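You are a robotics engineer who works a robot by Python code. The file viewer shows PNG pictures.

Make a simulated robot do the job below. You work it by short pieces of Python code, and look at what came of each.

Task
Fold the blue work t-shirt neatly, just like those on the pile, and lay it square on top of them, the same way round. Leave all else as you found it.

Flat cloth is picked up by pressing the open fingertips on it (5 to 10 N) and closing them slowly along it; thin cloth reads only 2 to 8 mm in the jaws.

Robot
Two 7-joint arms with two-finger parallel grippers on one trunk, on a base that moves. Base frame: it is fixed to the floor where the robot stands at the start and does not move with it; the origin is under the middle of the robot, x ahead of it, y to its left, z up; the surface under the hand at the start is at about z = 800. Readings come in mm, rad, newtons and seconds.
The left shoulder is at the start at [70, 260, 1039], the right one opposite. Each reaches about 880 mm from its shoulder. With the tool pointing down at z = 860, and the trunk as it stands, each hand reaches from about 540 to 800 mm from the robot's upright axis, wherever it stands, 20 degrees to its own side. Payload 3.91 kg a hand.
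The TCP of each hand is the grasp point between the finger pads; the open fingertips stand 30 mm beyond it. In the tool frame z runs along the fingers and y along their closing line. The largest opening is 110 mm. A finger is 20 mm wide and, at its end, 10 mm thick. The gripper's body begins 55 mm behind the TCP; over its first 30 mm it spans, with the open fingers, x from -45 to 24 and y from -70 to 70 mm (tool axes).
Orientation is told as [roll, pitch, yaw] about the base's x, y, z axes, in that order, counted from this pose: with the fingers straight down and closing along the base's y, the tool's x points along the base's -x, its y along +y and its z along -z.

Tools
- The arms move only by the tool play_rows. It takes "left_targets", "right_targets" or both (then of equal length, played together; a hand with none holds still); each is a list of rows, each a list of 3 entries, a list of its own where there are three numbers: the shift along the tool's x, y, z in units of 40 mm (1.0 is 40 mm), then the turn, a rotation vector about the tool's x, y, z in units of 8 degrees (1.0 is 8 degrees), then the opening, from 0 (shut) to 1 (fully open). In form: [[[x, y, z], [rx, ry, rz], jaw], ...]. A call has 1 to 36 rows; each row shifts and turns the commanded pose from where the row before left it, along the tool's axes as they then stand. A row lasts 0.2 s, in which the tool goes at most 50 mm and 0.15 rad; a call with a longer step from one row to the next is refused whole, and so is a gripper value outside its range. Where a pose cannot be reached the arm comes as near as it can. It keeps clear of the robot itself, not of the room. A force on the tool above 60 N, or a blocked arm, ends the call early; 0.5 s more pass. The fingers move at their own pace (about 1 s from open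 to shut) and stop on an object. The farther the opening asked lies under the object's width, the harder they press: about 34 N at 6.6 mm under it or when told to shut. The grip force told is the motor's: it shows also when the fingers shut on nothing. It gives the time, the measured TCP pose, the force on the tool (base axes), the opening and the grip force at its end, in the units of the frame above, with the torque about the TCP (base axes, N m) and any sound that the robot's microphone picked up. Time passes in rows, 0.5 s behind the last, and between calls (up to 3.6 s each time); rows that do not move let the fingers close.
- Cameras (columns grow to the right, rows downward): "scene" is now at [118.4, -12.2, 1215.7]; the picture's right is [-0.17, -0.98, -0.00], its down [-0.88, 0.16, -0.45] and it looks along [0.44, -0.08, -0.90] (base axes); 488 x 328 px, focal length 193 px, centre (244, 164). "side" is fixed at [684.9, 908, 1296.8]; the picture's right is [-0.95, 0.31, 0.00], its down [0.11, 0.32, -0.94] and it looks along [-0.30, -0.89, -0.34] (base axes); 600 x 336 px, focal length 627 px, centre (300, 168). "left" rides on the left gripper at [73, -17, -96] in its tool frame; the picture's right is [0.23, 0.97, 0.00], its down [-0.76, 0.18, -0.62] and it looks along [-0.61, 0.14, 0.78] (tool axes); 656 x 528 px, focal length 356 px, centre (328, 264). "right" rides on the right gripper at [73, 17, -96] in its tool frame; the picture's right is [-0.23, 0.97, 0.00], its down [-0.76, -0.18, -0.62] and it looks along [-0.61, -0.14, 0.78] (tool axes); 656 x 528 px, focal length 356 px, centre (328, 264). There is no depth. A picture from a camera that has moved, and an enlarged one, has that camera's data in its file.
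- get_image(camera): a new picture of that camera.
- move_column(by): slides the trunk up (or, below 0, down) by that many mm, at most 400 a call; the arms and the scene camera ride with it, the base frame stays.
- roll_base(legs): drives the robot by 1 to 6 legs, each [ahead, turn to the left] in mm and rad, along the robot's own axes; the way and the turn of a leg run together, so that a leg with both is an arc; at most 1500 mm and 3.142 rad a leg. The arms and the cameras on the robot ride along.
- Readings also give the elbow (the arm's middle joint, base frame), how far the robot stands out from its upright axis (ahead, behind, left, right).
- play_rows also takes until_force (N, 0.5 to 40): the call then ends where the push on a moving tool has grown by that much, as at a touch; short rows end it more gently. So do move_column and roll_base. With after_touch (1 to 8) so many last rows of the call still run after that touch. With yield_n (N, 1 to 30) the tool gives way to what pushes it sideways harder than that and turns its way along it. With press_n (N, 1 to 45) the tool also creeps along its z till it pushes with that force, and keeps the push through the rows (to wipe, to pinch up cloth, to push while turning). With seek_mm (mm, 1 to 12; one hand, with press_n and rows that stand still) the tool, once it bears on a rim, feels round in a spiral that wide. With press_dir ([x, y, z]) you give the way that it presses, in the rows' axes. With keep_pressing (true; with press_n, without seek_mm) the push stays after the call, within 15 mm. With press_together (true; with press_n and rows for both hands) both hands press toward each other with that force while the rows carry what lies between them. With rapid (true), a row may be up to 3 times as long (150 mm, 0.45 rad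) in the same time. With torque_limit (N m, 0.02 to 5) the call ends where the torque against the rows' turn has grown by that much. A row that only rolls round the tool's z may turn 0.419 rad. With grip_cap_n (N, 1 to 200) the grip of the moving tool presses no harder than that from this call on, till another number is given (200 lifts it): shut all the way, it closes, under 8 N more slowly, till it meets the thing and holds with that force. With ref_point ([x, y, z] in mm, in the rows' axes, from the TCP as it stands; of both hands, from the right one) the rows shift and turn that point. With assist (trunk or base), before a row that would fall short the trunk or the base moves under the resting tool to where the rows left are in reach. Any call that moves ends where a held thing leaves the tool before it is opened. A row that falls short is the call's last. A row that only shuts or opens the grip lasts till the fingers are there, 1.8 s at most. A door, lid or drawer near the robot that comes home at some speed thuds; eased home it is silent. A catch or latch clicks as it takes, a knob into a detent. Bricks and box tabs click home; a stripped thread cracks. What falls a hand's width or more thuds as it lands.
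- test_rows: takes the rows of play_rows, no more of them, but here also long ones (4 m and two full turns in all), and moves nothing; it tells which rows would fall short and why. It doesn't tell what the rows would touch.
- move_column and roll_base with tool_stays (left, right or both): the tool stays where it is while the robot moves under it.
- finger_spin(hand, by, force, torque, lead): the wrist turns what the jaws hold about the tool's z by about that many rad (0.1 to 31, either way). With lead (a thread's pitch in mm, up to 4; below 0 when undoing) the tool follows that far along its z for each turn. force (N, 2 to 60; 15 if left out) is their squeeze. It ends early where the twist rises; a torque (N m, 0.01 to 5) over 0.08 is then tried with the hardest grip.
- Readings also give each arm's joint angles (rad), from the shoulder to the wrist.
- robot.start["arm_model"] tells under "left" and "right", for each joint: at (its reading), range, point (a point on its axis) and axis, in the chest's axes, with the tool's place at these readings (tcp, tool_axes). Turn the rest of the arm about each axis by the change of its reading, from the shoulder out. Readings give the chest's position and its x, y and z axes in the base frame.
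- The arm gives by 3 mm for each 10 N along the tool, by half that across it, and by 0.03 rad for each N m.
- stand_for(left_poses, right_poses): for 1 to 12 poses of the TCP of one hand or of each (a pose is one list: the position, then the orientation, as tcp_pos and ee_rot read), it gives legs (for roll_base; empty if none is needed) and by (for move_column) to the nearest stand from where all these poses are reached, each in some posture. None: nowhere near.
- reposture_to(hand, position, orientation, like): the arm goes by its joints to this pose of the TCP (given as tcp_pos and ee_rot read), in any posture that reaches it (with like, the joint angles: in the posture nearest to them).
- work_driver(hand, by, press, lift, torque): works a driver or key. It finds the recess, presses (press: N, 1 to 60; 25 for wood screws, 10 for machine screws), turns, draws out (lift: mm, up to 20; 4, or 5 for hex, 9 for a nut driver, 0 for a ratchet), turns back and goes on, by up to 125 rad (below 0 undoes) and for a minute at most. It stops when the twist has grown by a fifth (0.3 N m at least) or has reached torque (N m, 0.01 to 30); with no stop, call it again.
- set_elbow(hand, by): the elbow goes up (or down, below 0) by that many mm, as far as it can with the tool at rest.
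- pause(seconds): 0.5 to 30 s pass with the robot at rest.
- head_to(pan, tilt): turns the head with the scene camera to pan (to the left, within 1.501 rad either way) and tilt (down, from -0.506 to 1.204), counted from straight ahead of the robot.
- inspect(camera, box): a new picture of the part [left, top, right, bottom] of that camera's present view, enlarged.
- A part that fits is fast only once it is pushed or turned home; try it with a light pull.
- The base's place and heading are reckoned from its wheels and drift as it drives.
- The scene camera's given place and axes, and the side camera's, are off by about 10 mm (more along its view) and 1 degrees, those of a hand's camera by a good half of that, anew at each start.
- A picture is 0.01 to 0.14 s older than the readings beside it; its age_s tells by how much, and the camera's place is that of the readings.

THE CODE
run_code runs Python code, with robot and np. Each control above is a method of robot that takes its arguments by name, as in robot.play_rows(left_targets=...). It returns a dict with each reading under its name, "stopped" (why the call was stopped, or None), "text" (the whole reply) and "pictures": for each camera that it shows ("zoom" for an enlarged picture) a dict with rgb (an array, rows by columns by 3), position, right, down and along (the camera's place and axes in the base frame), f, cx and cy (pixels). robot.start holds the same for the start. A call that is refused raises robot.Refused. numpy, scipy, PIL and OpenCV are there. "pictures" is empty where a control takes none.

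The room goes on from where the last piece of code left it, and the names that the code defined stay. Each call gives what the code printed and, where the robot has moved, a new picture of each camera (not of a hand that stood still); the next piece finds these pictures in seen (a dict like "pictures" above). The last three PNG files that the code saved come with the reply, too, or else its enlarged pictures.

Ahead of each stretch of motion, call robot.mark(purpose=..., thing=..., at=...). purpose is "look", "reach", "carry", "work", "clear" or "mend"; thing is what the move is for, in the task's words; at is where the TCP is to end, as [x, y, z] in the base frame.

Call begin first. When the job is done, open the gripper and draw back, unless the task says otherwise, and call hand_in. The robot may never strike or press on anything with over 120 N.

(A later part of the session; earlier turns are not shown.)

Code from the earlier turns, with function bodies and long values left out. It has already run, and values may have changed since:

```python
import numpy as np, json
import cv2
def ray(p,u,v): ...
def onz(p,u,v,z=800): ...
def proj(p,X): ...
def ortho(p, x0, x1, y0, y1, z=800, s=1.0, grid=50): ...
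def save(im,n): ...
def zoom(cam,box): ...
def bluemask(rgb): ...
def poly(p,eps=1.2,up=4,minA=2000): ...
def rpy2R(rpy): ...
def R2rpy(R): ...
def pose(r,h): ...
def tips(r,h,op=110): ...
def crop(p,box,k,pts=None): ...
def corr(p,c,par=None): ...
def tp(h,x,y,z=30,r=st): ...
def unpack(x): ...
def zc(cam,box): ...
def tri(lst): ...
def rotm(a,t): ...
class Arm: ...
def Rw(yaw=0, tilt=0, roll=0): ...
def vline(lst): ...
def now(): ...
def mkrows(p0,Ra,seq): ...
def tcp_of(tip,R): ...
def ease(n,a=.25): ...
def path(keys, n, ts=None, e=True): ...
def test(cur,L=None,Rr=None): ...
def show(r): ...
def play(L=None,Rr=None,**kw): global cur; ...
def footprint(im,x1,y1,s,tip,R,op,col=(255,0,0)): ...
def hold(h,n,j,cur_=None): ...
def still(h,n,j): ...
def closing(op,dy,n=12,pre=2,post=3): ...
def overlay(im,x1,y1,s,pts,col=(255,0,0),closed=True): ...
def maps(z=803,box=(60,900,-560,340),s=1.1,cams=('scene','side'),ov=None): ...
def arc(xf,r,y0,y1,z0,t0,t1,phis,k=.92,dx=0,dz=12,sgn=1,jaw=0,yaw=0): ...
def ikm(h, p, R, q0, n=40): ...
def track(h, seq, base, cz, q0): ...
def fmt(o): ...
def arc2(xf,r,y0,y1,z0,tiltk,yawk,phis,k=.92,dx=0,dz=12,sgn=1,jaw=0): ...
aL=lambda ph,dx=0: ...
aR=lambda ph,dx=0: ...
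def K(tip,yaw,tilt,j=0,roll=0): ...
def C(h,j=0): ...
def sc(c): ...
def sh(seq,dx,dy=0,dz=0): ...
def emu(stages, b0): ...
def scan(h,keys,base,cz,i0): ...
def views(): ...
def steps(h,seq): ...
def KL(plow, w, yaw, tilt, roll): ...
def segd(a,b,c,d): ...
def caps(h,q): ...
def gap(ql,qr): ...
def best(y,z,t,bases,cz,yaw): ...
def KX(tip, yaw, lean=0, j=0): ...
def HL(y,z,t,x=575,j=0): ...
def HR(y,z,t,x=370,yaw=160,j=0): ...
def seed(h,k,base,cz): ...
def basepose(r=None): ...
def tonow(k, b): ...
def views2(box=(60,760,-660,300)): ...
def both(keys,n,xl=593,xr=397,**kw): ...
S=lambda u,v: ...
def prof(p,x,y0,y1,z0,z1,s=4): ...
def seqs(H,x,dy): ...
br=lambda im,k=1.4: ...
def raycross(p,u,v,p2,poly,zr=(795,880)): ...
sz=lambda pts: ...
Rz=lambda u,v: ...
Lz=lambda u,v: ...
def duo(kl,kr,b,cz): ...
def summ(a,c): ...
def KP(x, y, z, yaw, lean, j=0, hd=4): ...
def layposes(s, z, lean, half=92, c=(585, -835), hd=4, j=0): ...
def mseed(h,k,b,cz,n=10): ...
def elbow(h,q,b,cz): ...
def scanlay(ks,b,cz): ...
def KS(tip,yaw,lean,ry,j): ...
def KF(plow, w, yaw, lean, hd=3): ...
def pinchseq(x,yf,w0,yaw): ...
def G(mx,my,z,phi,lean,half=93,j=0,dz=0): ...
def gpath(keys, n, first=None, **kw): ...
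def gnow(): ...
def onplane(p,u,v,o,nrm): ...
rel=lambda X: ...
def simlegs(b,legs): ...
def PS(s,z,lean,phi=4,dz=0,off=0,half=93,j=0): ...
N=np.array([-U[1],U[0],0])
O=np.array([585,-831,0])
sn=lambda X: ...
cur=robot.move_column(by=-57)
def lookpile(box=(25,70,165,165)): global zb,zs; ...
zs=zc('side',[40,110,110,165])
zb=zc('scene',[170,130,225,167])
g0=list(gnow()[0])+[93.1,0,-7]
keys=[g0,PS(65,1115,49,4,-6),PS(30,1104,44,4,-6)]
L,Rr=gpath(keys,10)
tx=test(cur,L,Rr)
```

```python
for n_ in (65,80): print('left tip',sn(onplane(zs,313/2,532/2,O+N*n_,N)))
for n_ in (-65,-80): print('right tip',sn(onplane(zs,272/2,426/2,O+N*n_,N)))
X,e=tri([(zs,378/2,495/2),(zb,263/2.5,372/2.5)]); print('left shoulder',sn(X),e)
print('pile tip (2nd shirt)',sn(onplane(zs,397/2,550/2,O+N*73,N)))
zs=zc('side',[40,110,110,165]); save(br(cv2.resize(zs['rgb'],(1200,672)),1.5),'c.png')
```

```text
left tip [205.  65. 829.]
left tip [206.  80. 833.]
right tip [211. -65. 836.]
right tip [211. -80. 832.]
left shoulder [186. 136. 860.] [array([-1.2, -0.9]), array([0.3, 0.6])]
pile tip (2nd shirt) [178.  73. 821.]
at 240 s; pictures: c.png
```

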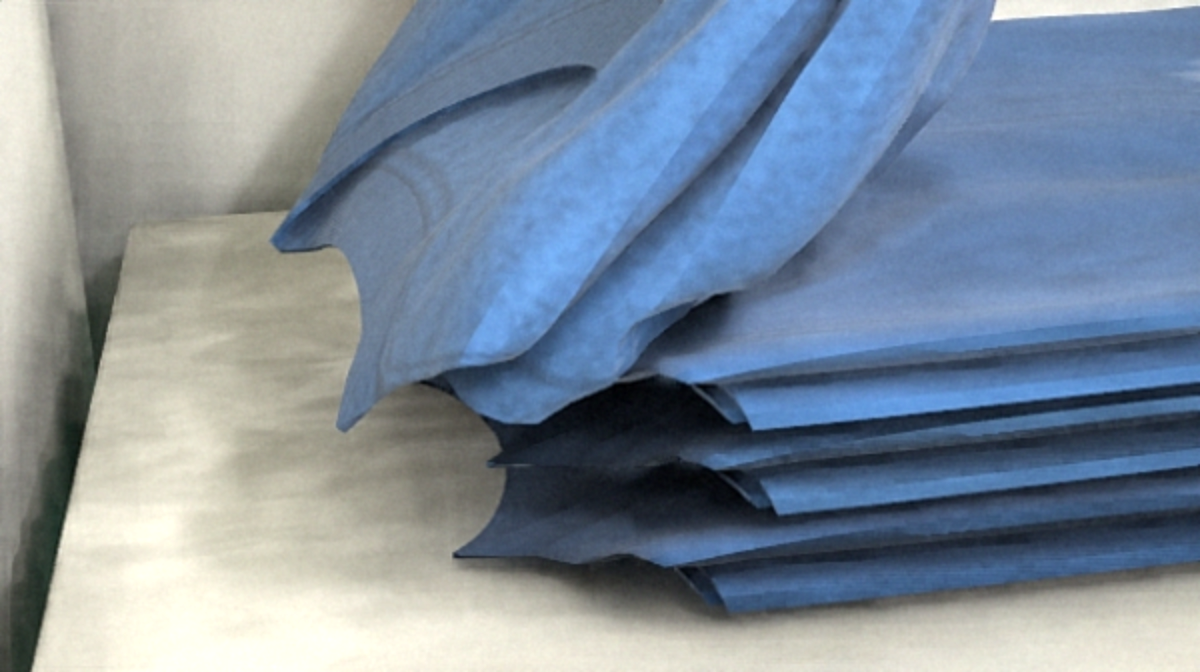

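```python
g0=list(gnow()[0])+[93.2,0,-6]
keys=[g0,PS(-12,1090,39,3.5,-5),PS(-62,1032,34,3,-4),PS(-100,975,30,2.5,-3)]
L,Rr=gpath(keys,14,ts=[0,.25,.65,1])
print(steps('left',L),steps('right',Rr)); tx=test(cur,L,Rr); print(tx)
if tx.startswith('every'):
    play(L,Rr); print(gnow()); lookpile((35,55,215,165))
```

```text
[17.071  0.027] [17.587  0.027]
every row is in reach
t 243.1 stopped None base [40.7, -445.8, -0.65] chest [41.5, -445.3, 1353.7]
left tip [ 481.8 -746.7  971.8] tcp_pos=[466.8, -747.2, 997.8] ee_rot=[0.524, -0.003, -1.531] contact_force=[0.0, -0.2, -0.7] opening=7.3 grasp_force=24.4 q [1.674, -0.325, -2.225, 1.471, -1.309, -0.157, 2.506] elbow [447.0, -606.0, 1371.0]
right tip [ 489.3 -933.5  977.8] tcp_pos=[474.3, -934.0, 1003.8] ee_rot=[-0.524, 0.005, 1.616] contact_force=[0.6, 0.3, 0.3] opening=6.8 grasp_force=14.8 q [1.627, 0.398, -2.149, 1.536, -0.546, -0.162, 0.428] elbow [153.0, -1009.0, 1357.0]
  > left joints allow a turn about the tool's z of: [5.585, -0.524]
  > right joints allow a turn about the tool's z of: [2.967, -3.665]
([485.6, -840.1, 974.8, 2.3, 30.0], 187.0)
at 243 s; pictures: scene, right, left, side, c.png, b.png
```

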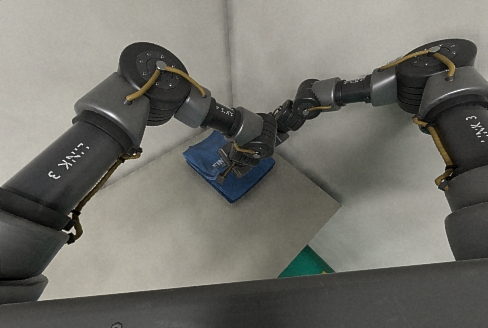

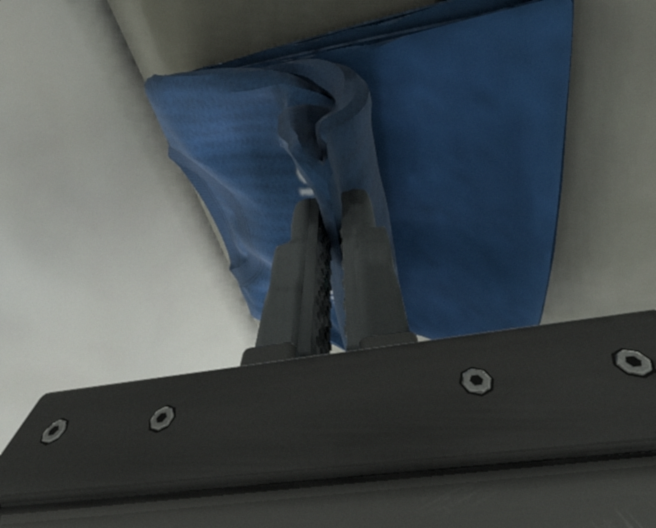

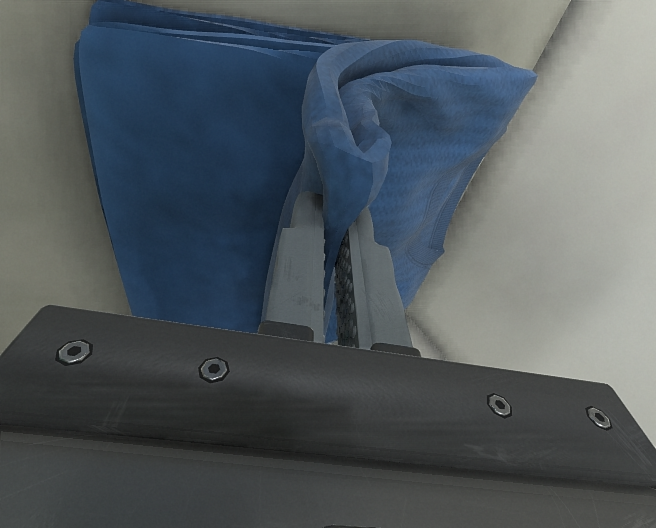

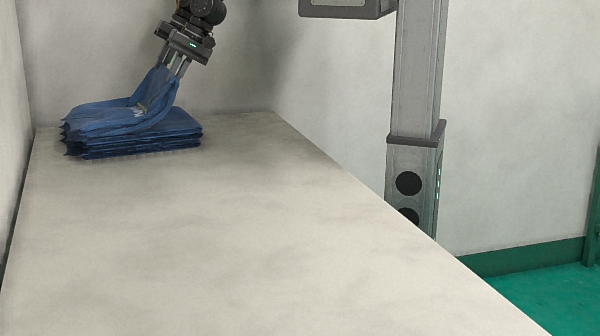

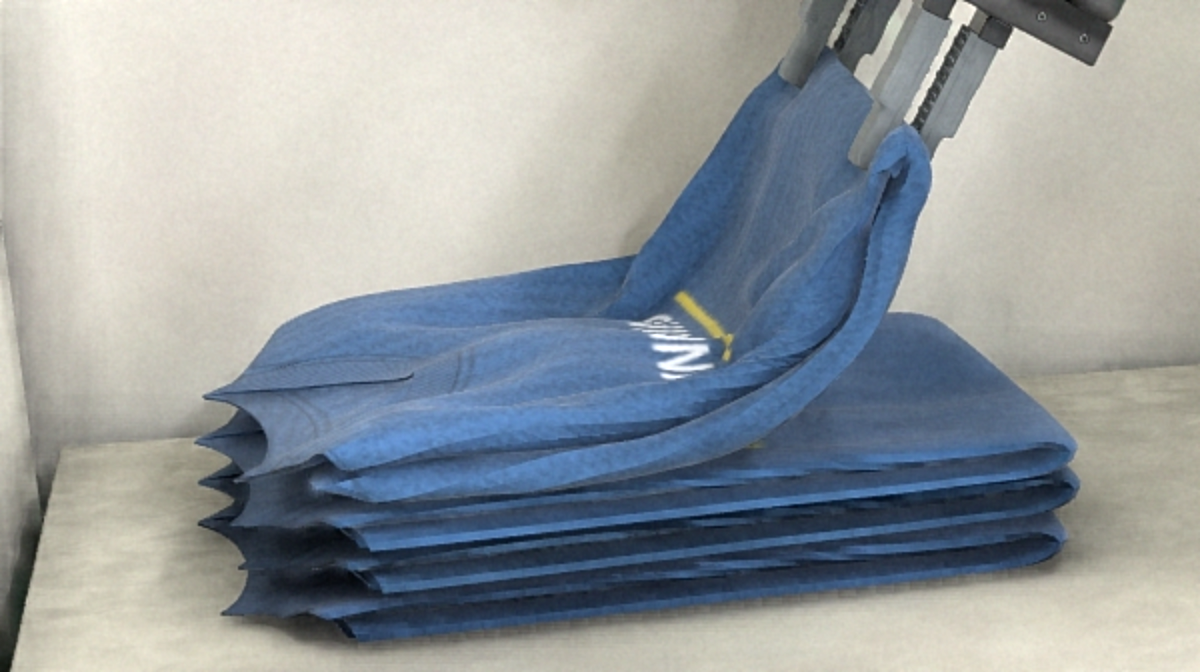

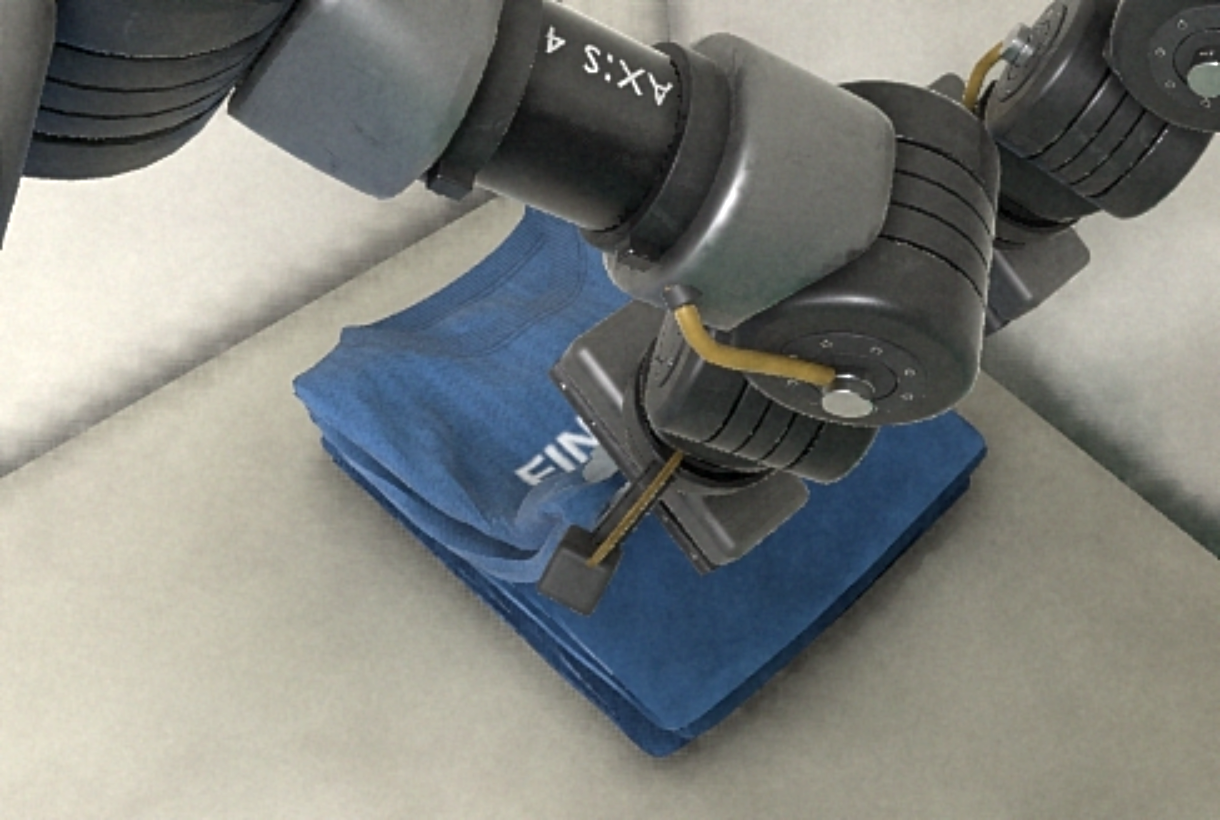

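```python
for n_ in (70,): print('left tip',sn(onplane(zs,243/2,476/2,O+N*n_,N)),'pile',sn(onplane(zs,232/2,525/2,O+N*73,N)))
print('right tip',sn(onplane(zs,204/2,397/2,O-N*74,N)),'pile',sn(onplane(zs,196/2,443/2,O-N*74,N)))
b=basepose();cz=cur['chest position'][2]
lay=[(-100,975,30,2.3,-3),(-122,935,33,2,-2),(-137,900,36,1.7,-1),(-145,875,38,1.5,0),(-175,880,32,1.5,0),(-205,890,24,1.5,0),(-215,930,15,1.5,0)]
for hd in (-43,-47,-51,-55):
    bb=(b[0],b[1],hd); P=[G(*PS(*k)) for k in lay]
    a=track('left',[p[0] for p in P],bb,cz,cur['left_joint angles']);c=track('right',[p[1] for p in P],bb,cz,cur['right_joint angles'])
    print(hd,summ(a,c),[int(elbow('right',x[2],bb,cz)[1]) for x in c])
pl=sc('left');pr=sc('right')
save(br(np.hstack([ortho(pl,380,820,-1010,-650,z=862,s=1.8),ortho(pr,380,820,-1010,-650,z=862,s=1.8)]),1.5),'a.png')
```

```text
left tip [173.  70. 859.] pile [180.  73. 839.]
right tip [178. -74. 859.] pile [184. -74. 838.]
-43 L  0.162  0.092  0.032 -0.002  0.022  0.062  0.152 | R  0.712  0.795  0.852  0.872  0.845  0.715  0.585 | gap 73 [-995, -1005, -1004, -997, -1011, -1019, -1014]
-47 L  0.225  0.132  0.072  0.042  0.062  0.102  0.202 | R  0.612  0.692  0.752  0.772  0.792  0.715  0.585 | gap 74 [-978, -988, -987, -980, -996, -1004, -998]
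-51 L  0.217  0.157  0.115  0.082  0.102  0.152  0.227 | R  0.502  0.592  0.652  0.672  0.702  0.682  0.575 | gap 75 [-957, -967, -966, -961, -977, -988, -981]
-55 L  0.147  0.087  0.067  0.067  0.077  0.117  0.167 | R  0.392  0.482  0.542  0.562  0.602  0.582  0.492 | gap 70 [-932, -945, -946, -941, -955, -968, -963]
at 243 s; pictures: a.png
```

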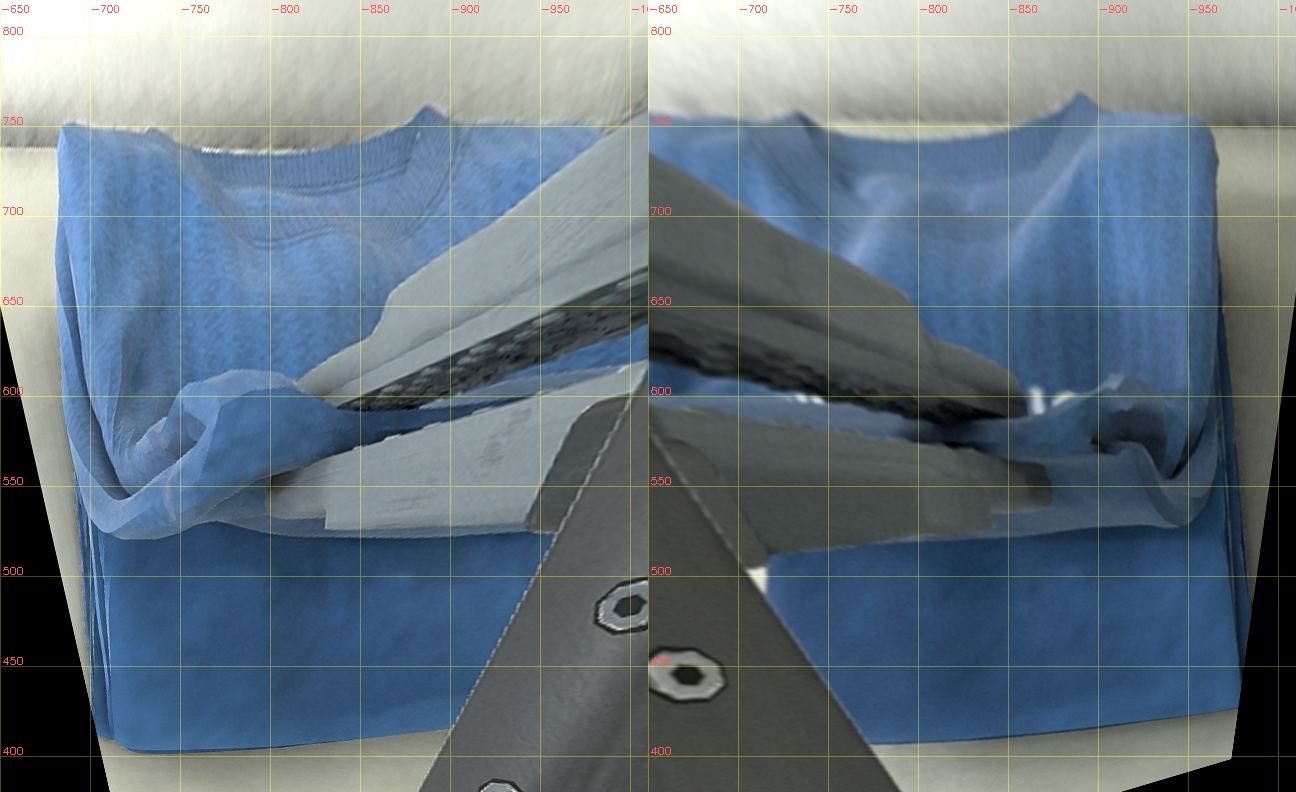

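```python
cur=robot.roll_base(legs=[[0,float(np.radians(-14))]],tool_stays='both'); show(cur); print(basepose(),gnow())
pl=sc('left');pr=sc('right')
save(br(np.hstack([ortho(pl,380,820,-1010,-650,z=855,s=1.8),ortho(pr,380,820,-1010,-650,z=855,s=1.8)]),1.5),'a.png')
```

```text
t 246.5 stopped None base [39.7, -446.5, -0.888] chest [40.9, -445.6, 1353.3]
left tip [ 481.8 -746.   972.5] tcp_pos=[466.6, -746.6, 998.4] ee_rot=[0.531, -0.002, -1.527] contact_force=[-0.1, -0.3, -0.7] opening=7.3 grasp_force=23.9 q [1.695, -0.075, -2.253, 1.763, -1.361, -0.206, 2.777] elbow [483.0, -660.0, 1381.0]
right tip [ 489.4 -933.1  978.4] tcp_pos=[474.5, -933.6, 1004.4] ee_rot=[-0.522, 0.002, 1.611] contact_force=[0.1, 0.3, 0.3] opening=6.8 grasp_force=15.1 q [1.576, 0.04, -2.101, 1.197, -0.572, 0.03, 0.33] elbow [131.0, -950.0, 1339.0]
(40.9, -445.6, np.float64(-50.95005315800201)) ([485.6, -839.5, 975.5, 2.3, 30.4], 187.3)
at 247 s; pictures: scene, side, a.png
```

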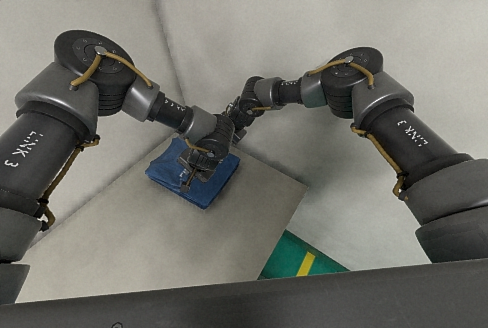

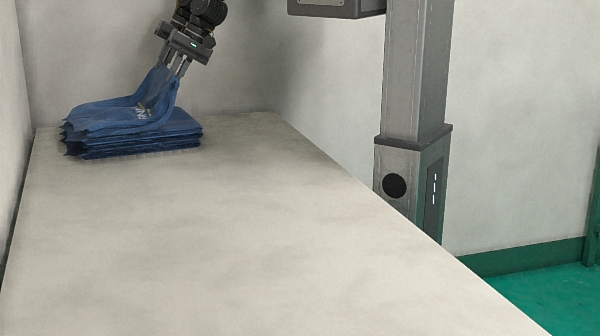

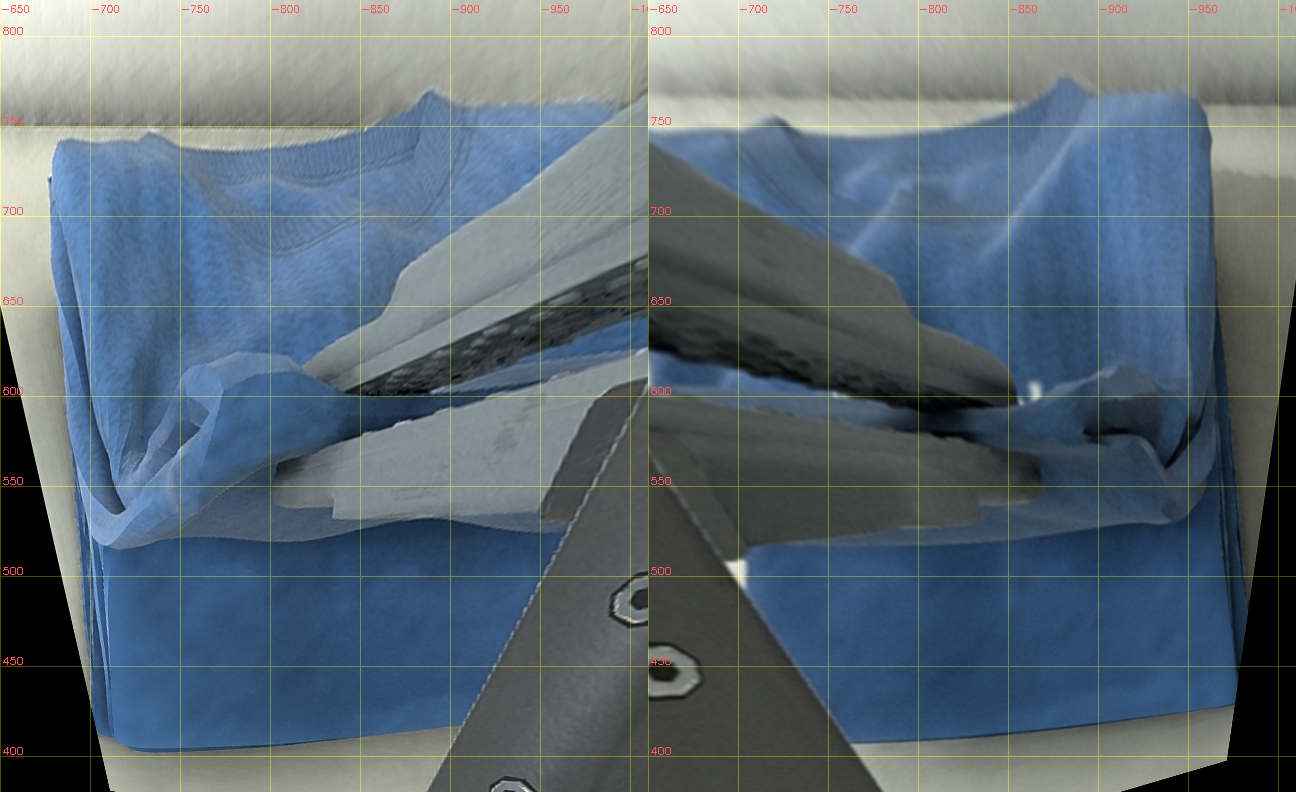

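```python
lookpile((35,55,215,165))
p=sc('scene'); za=zc('scene',[135,125,255,215]); save(br(ortho(za,380,820,-1010,-640,z=868,s=2.0),1.3),'a.png')
```

```text
at 247 s; pictures: c.png, b.png, a.png
```

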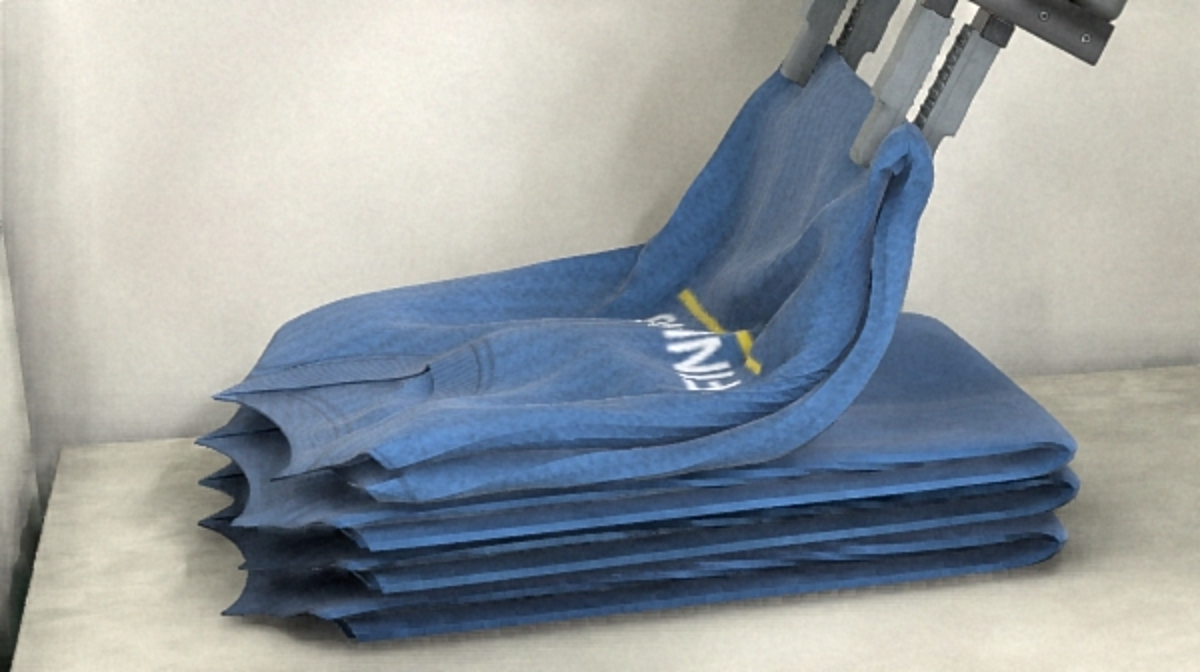

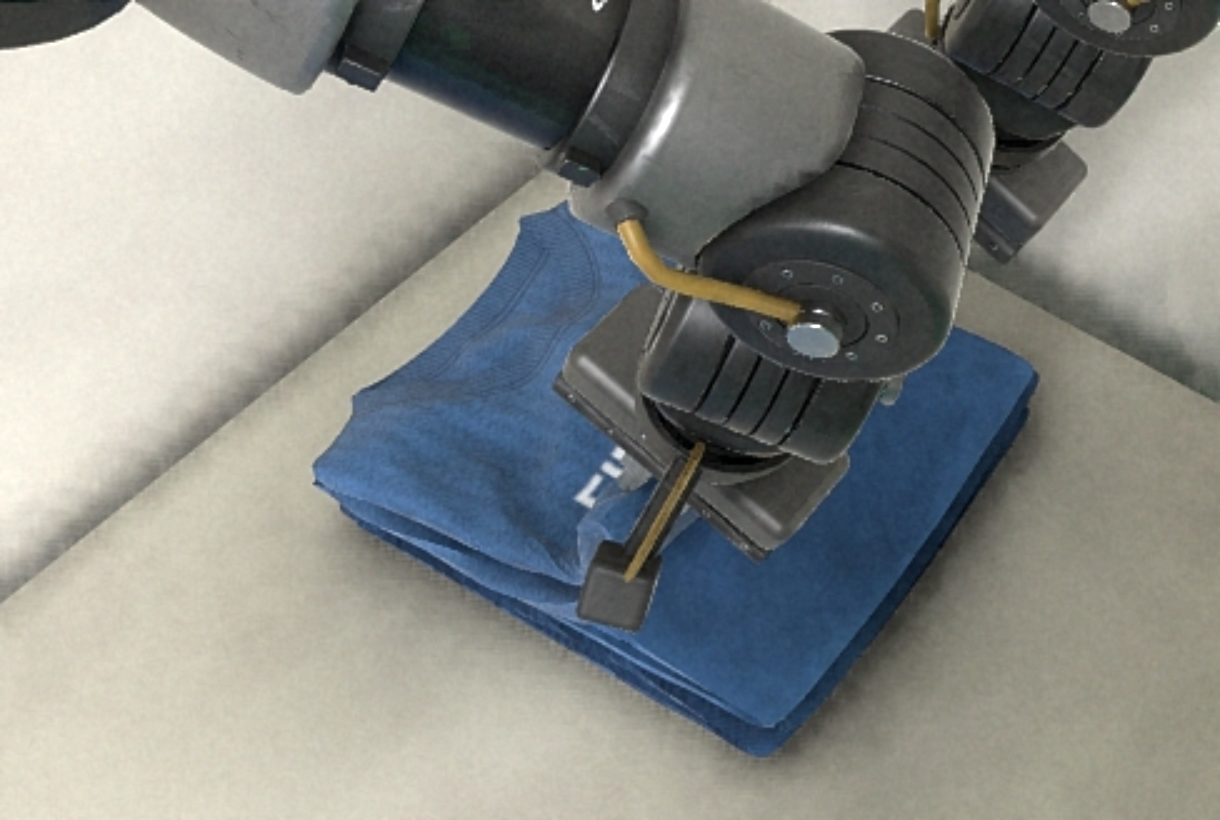

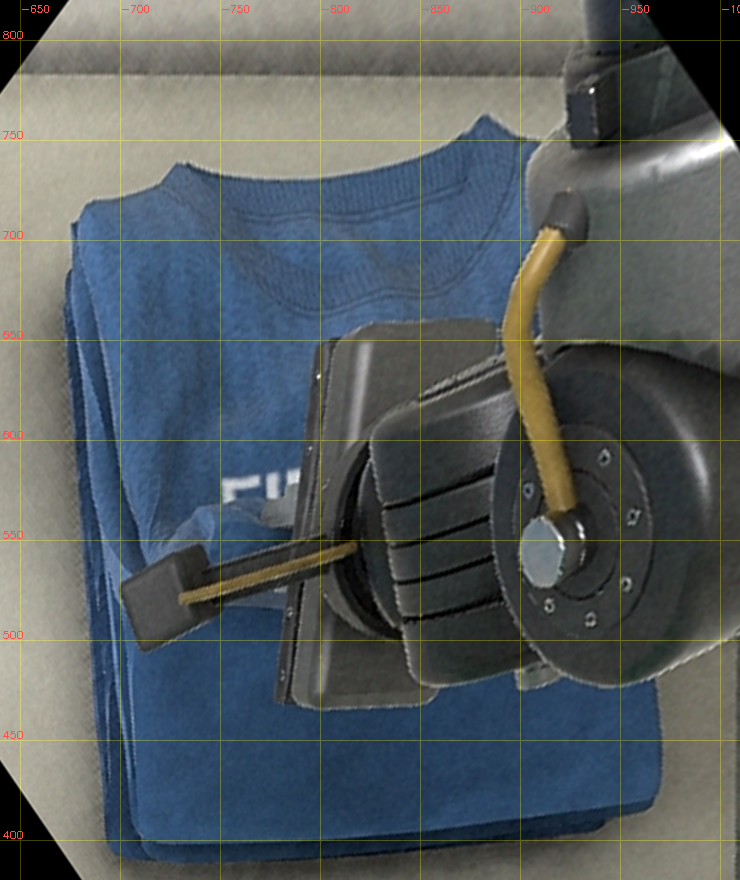

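```python
g0=list(gnow()[0])+[93.3,0,-3]
keys=[g0,PS(-122,936,33,3,-2),PS(-140,901,36,3.8,-1),PS(-150,877,37,4,0)]
L,Rr=gpath(keys,11)
print(steps('left',L),steps('right',Rr)); tx=test(cur,L,Rr); print(tx)
if tx.startswith('every'):
    robot.mark(purpose='carry',thing='folded blue work t-shirt (lay on the pile)',at=[418,-845,901])
    play(L,Rr); print(gnow()); lookpile((45,75,225,176))
    save(br(np.hstack([cv2.resize(zoom('left',[130,20,530,340])['rgb'],(700,560)),cv2.resize(zoom('right',[130,20,530,340])['rgb'],(700,560))]),1.5),'a.png')
```

```text
[15.337  0.02 ] [15.524  0.02 ]
every row is in reach
t 249.8 stopped None base [39.7, -446.5, -0.886] chest [40.9, -445.1, 1353.5]
left tip [ 429.7 -751.5  877.1] tcp_pos=[411.8, -752.7, 901.2] ee_rot=[0.64, 0.002, -1.505] contact_force=[-1.1, -0.5, 1.3] opening=7.3 grasp_force=24.7 q [1.44, -0.325, -2.407, 1.459, -1.386, -0.251, 2.869] elbow [396.0, -693.0, 1285.0]
right tip [ 442.6 -936.5  876.5] tcp_pos=[424.7, -937.8, 900.5] ee_rot=[-0.642, -0.004, 1.639] contact_force=[0.3, 1.0, 1.2] opening=6.8 grasp_force=14.6 q [1.361, 0.175, -2.171, 1.244, -0.271, -0.108, 0.138] elbow [82.0, -972.0, 1258.0]
  > left joints allow a turn about the tool's z of: [5.934, -0.175]
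  > right joints allow a turn about the tool's z of: [4.712, -3.316]
([436.1, -844.0, 876.8, 4.0, 36.7], 185.5)
at 250 s; pictures: scene, right, left, side, c.png, b.png, a.png
```

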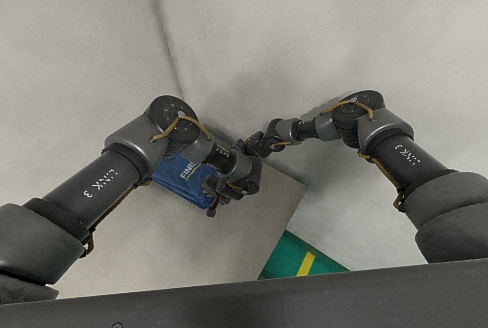

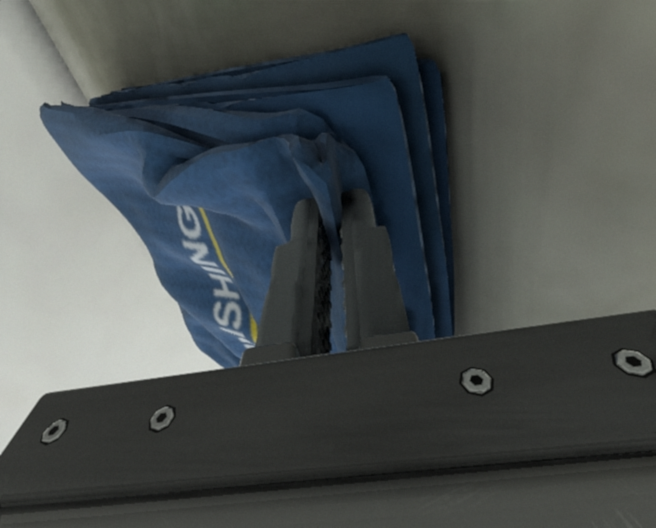

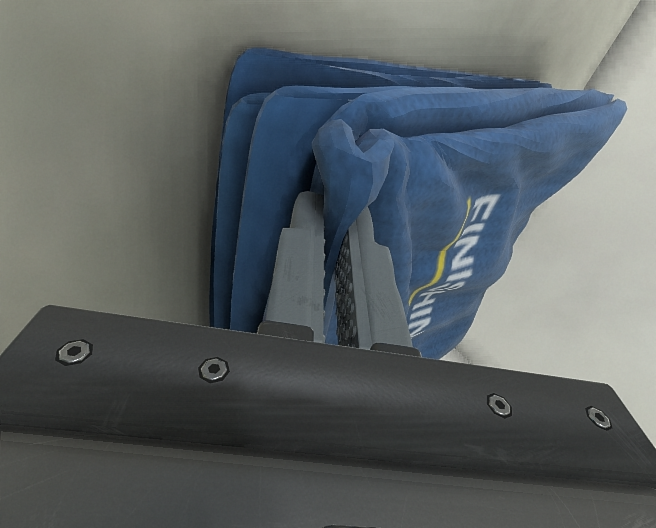

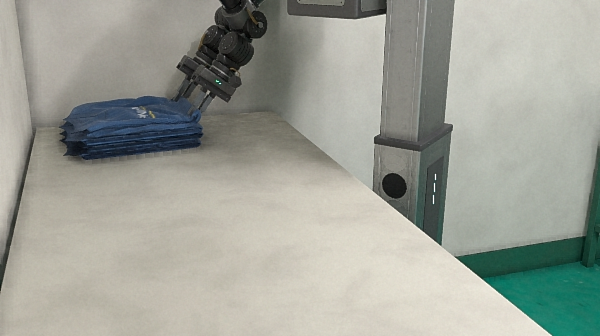

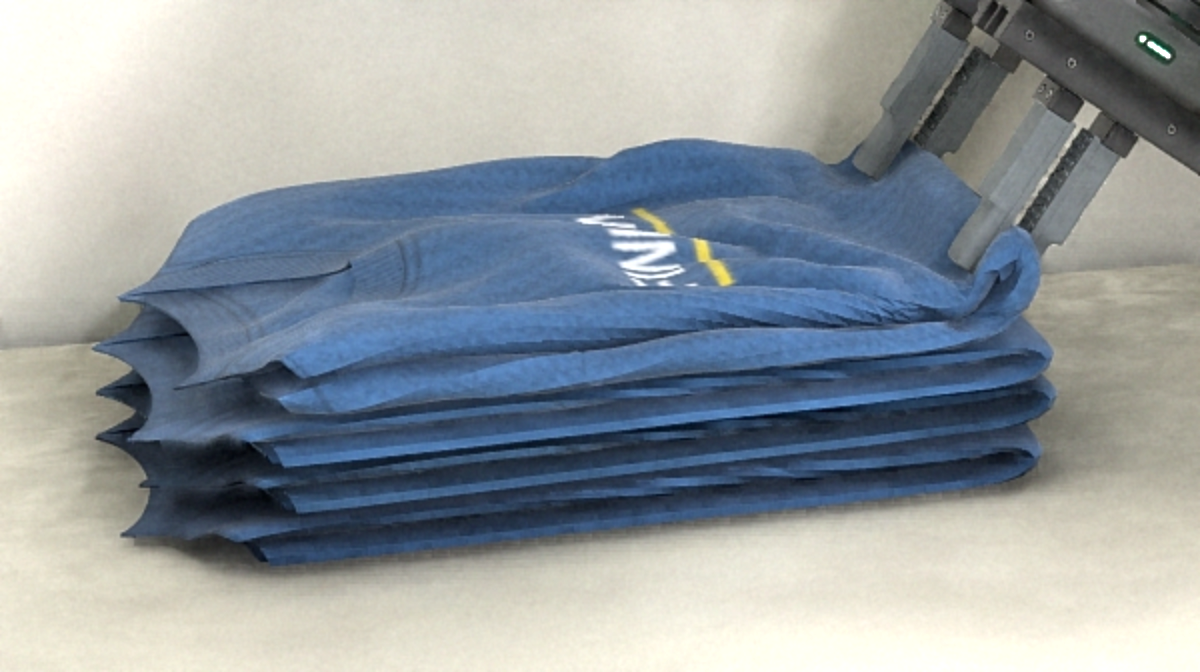

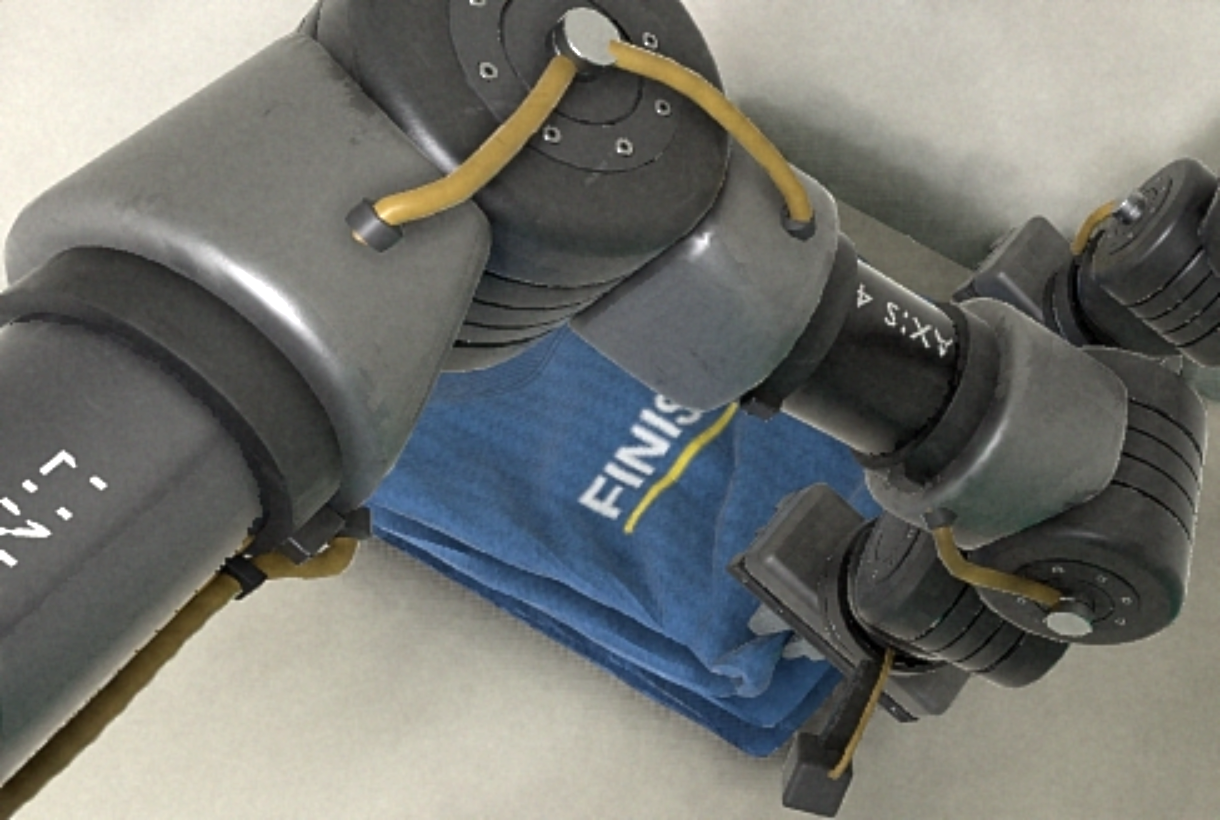

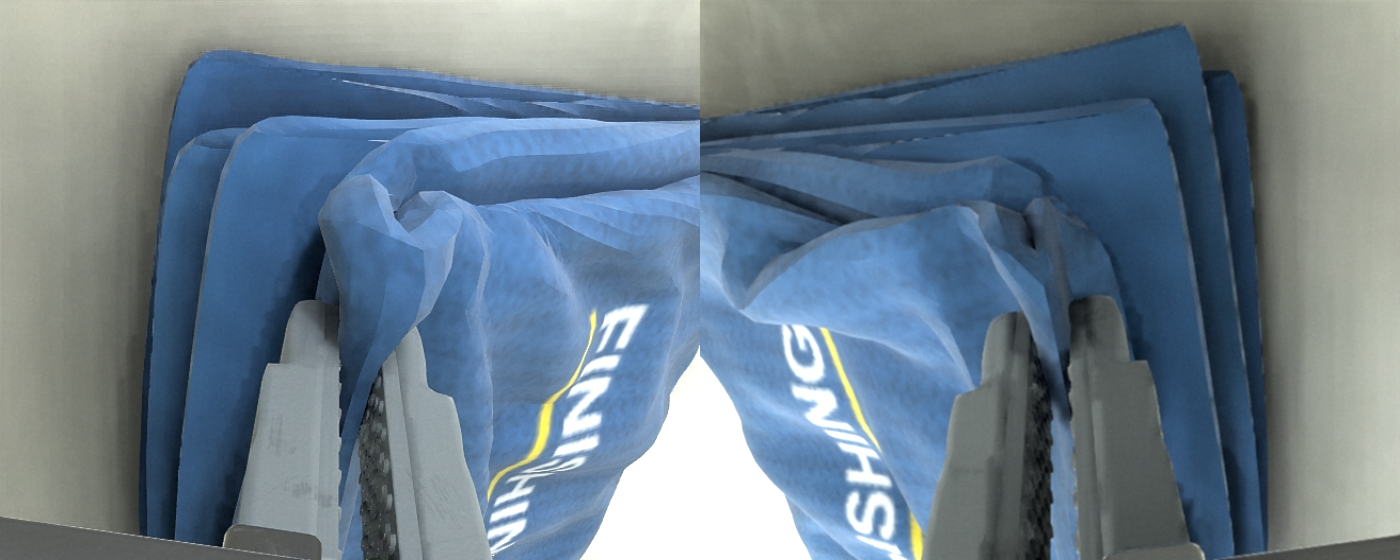

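```python
def rel(su,zu,lean,w,half=94):
    a=np.radians(lean); return G(*PS(su-w/2*np.cos(a),zu-w/2*np.sin(a),lean,4,0,0,half,w))
P=[rel(*k) for k in [(-146.5,881,35,14),(-146,882,32,22),(-148,882.5,28,29),(-153,882,25,34),(-161,881,22,37),(-170,880,20,39),(-179,879,18,41),(-187,881,16,44),(-192,892,14,48),(-193,910,12,52),(-190,930,10,56),(-187,942,9,58)]]
L=[p[0] for p in P];Rr=[p[1] for p in P]
print(steps('left',L),steps('right',Rr)); tx=test(cur,L,Rr); print(tx)
b=basepose();cz=cur['chest position'][2]
c=track('right',Rr,b,cz,cur['right_joint angles']); print([int(elbow('right',x[2],b,cz)[1]) for x in c])
if tx.startswith('every'):
    robot.mark(purpose='clear',thing='folded blue work t-shirt',at=[365,-850,967])
    play(L,Rr); lookpile((45,75,225,176))
    save(br(np.hstack([sc('left')['rgb'],sc('right')['rgb']]),1.4),'a.png')
```

```text
[20.829  0.07 ] [20.829  0.07 ]
every row is in reach
[-963, -961, -960, -960, -961, -963, -964, -966, -968, -968, -964, -961]
t 253.1 stopped None base [39.8, -446.5, -0.886] chest [41.4, -445.0, 1353.5]
left tip [ 363.5 -755.8  936.2] tcp_pos=[358.8, -756.1, 965.8] ee_rot=[0.159, -0.002, -1.499] contact_force=[0.1, -0.2, 0.0] opening=56.4 grasp_force=0.1 q [1.595, -0.047, -2.094, 1.761, -1.197, -0.133, 2.759] elbow [490.0, -656.0, 1347.0]
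right tip [ 376.7 -943.4  937. ] tcp_pos=[372.0, -943.6, 966.6] ee_rot=[-0.159, 0.005, 1.64] contact_force=[0.2, 0.2, 0.4] opening=58.8 grasp_force=0.1 q [1.6, 0.061, -2.173, 1.279, -0.846, 0.138, 0.33] elbow [124.0, -957.0, 1347.0]
  > left joints allow a turn about the tool's z of: [5.934, -0.175]
  > right joints allow a turn about the tool's z of: [3.142, -3.491]
at 253 s; pictures: scene, right, left, side, c.png, b.png, a.png
```

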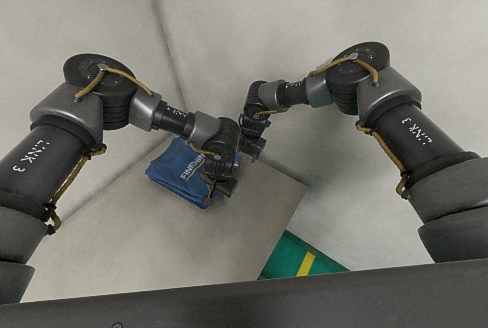

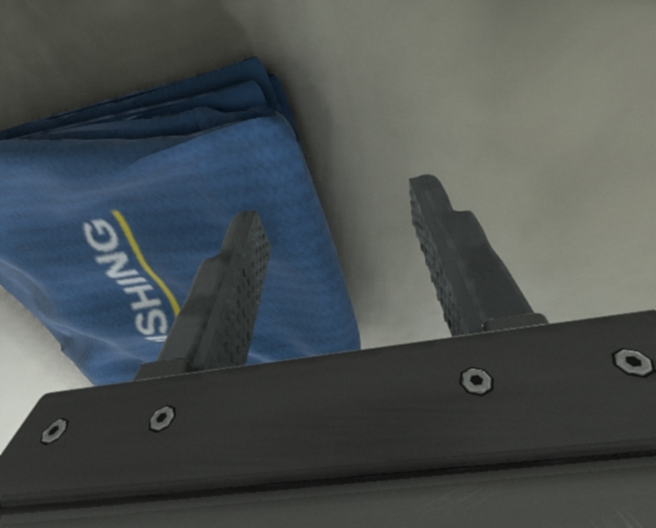

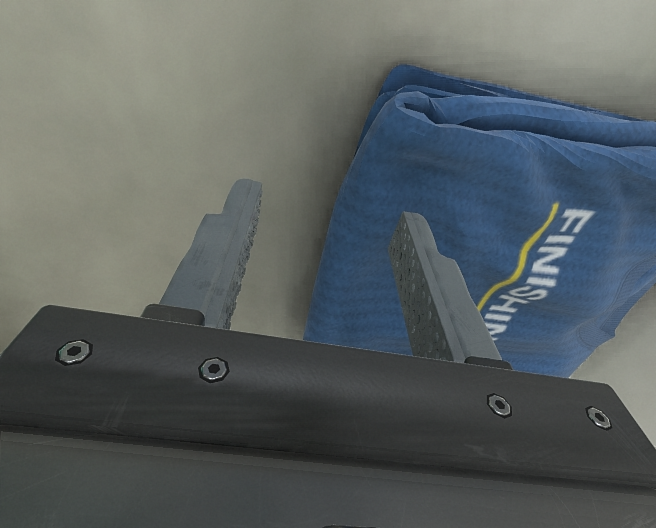

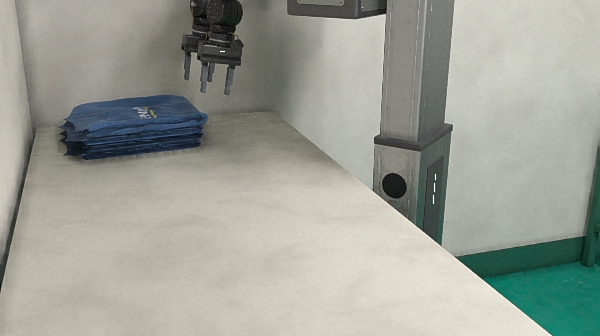

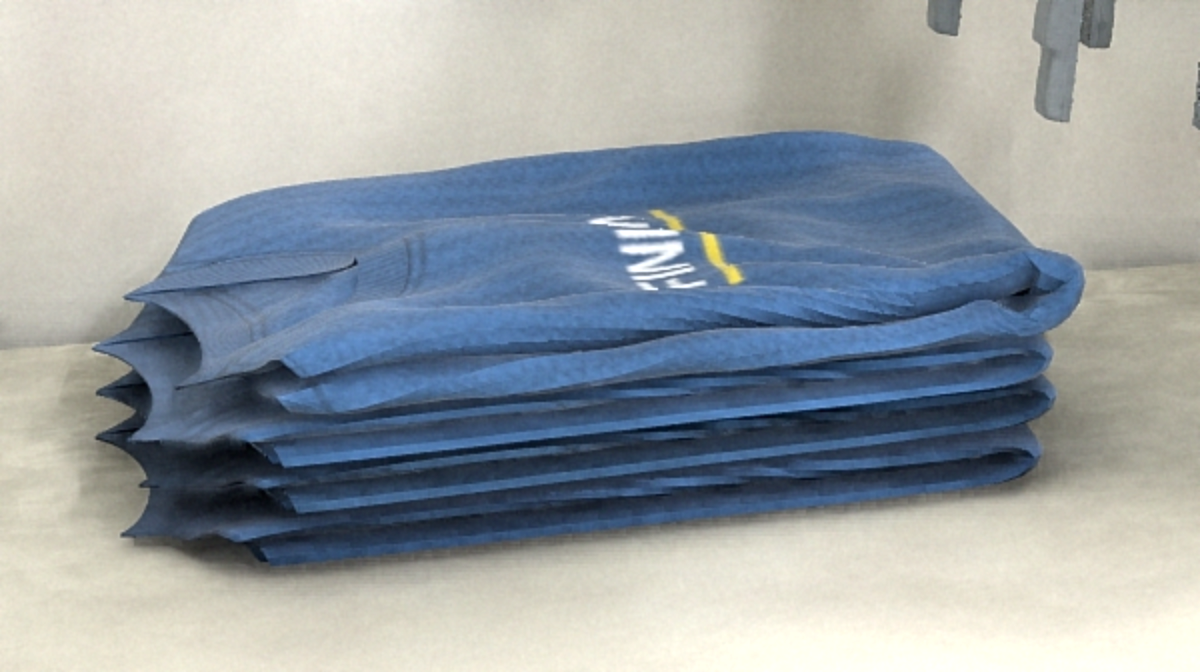

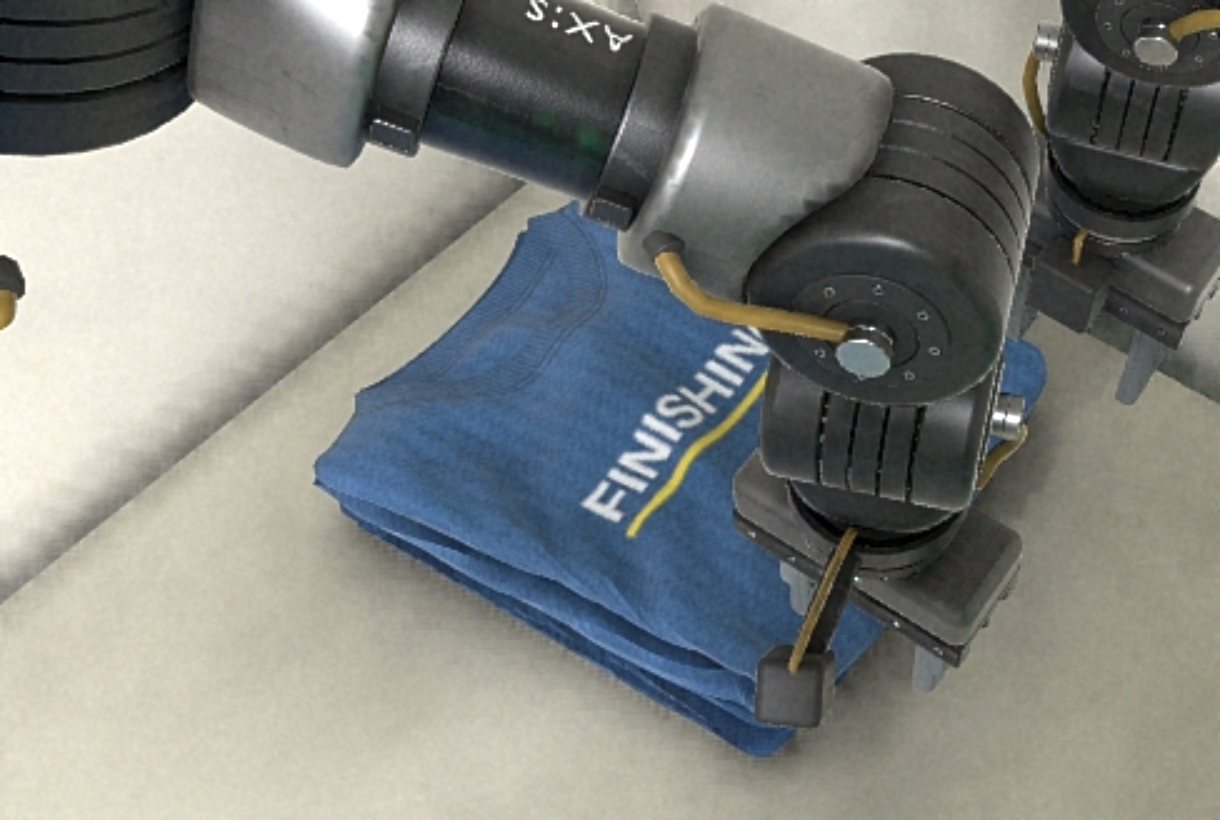

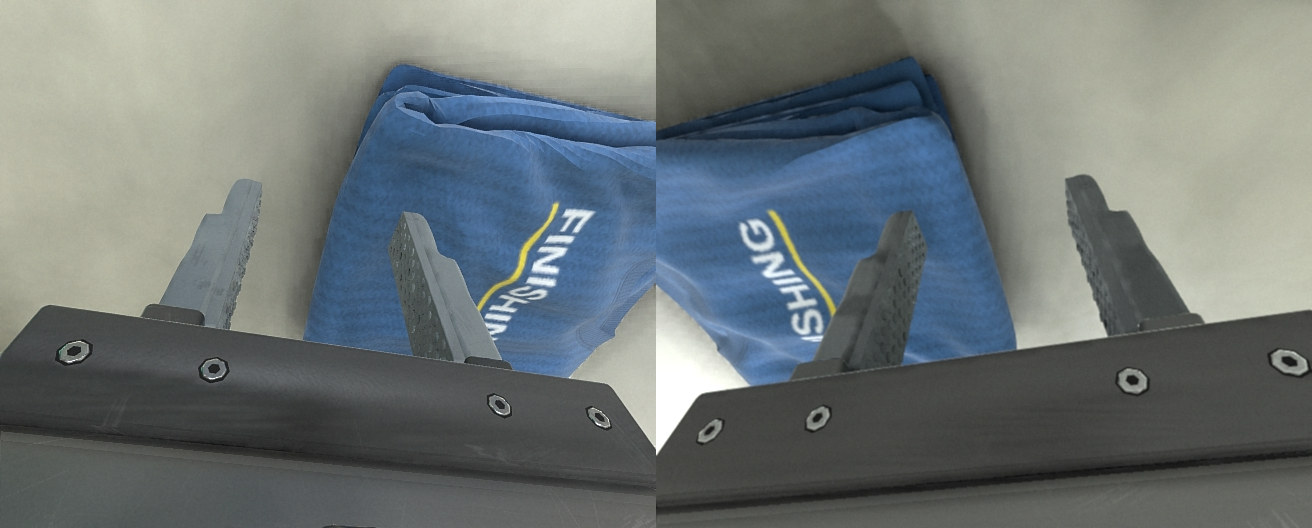

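```python
pl=sc('left');pr=sc('right');za=zc('scene',[135,125,255,215])
PILE=np.array([(405,-713),(722,-684),(733,-722),(752,-739),(744,-790),(767,-882),(756,-900),(748,-952),(600,-967),(425,-980),(408,-830)],float)
def ov(p,z,s=1.7,box=(360,810,-1010,-650)):
    im=br(ortho(p,*box,z=z,s=s),1.4).copy(); pts=np.c_[(box[3]-PILE[:,1])*s,(box[1]-PILE[:,0])*s].astype(np.int32); cv2.polylines(im,[pts],True,(255,80,0),1); return im
save(np.hstack([ov(pl,872),ov(pr,872)]),'a.png'); save(ov(za,872,2.1),'b.png')
save(np.hstack([br(cv2.resize(zoom('left',[330,40,656,300])['rgb'],(700,560)),1.5),br(cv2.resize(zoom('right',[0,40,326,300])['rgb'],(700,560)),1.7)]),'c.png')
```

```text
at 253 s; pictures: a.png, b.png, c.png
```

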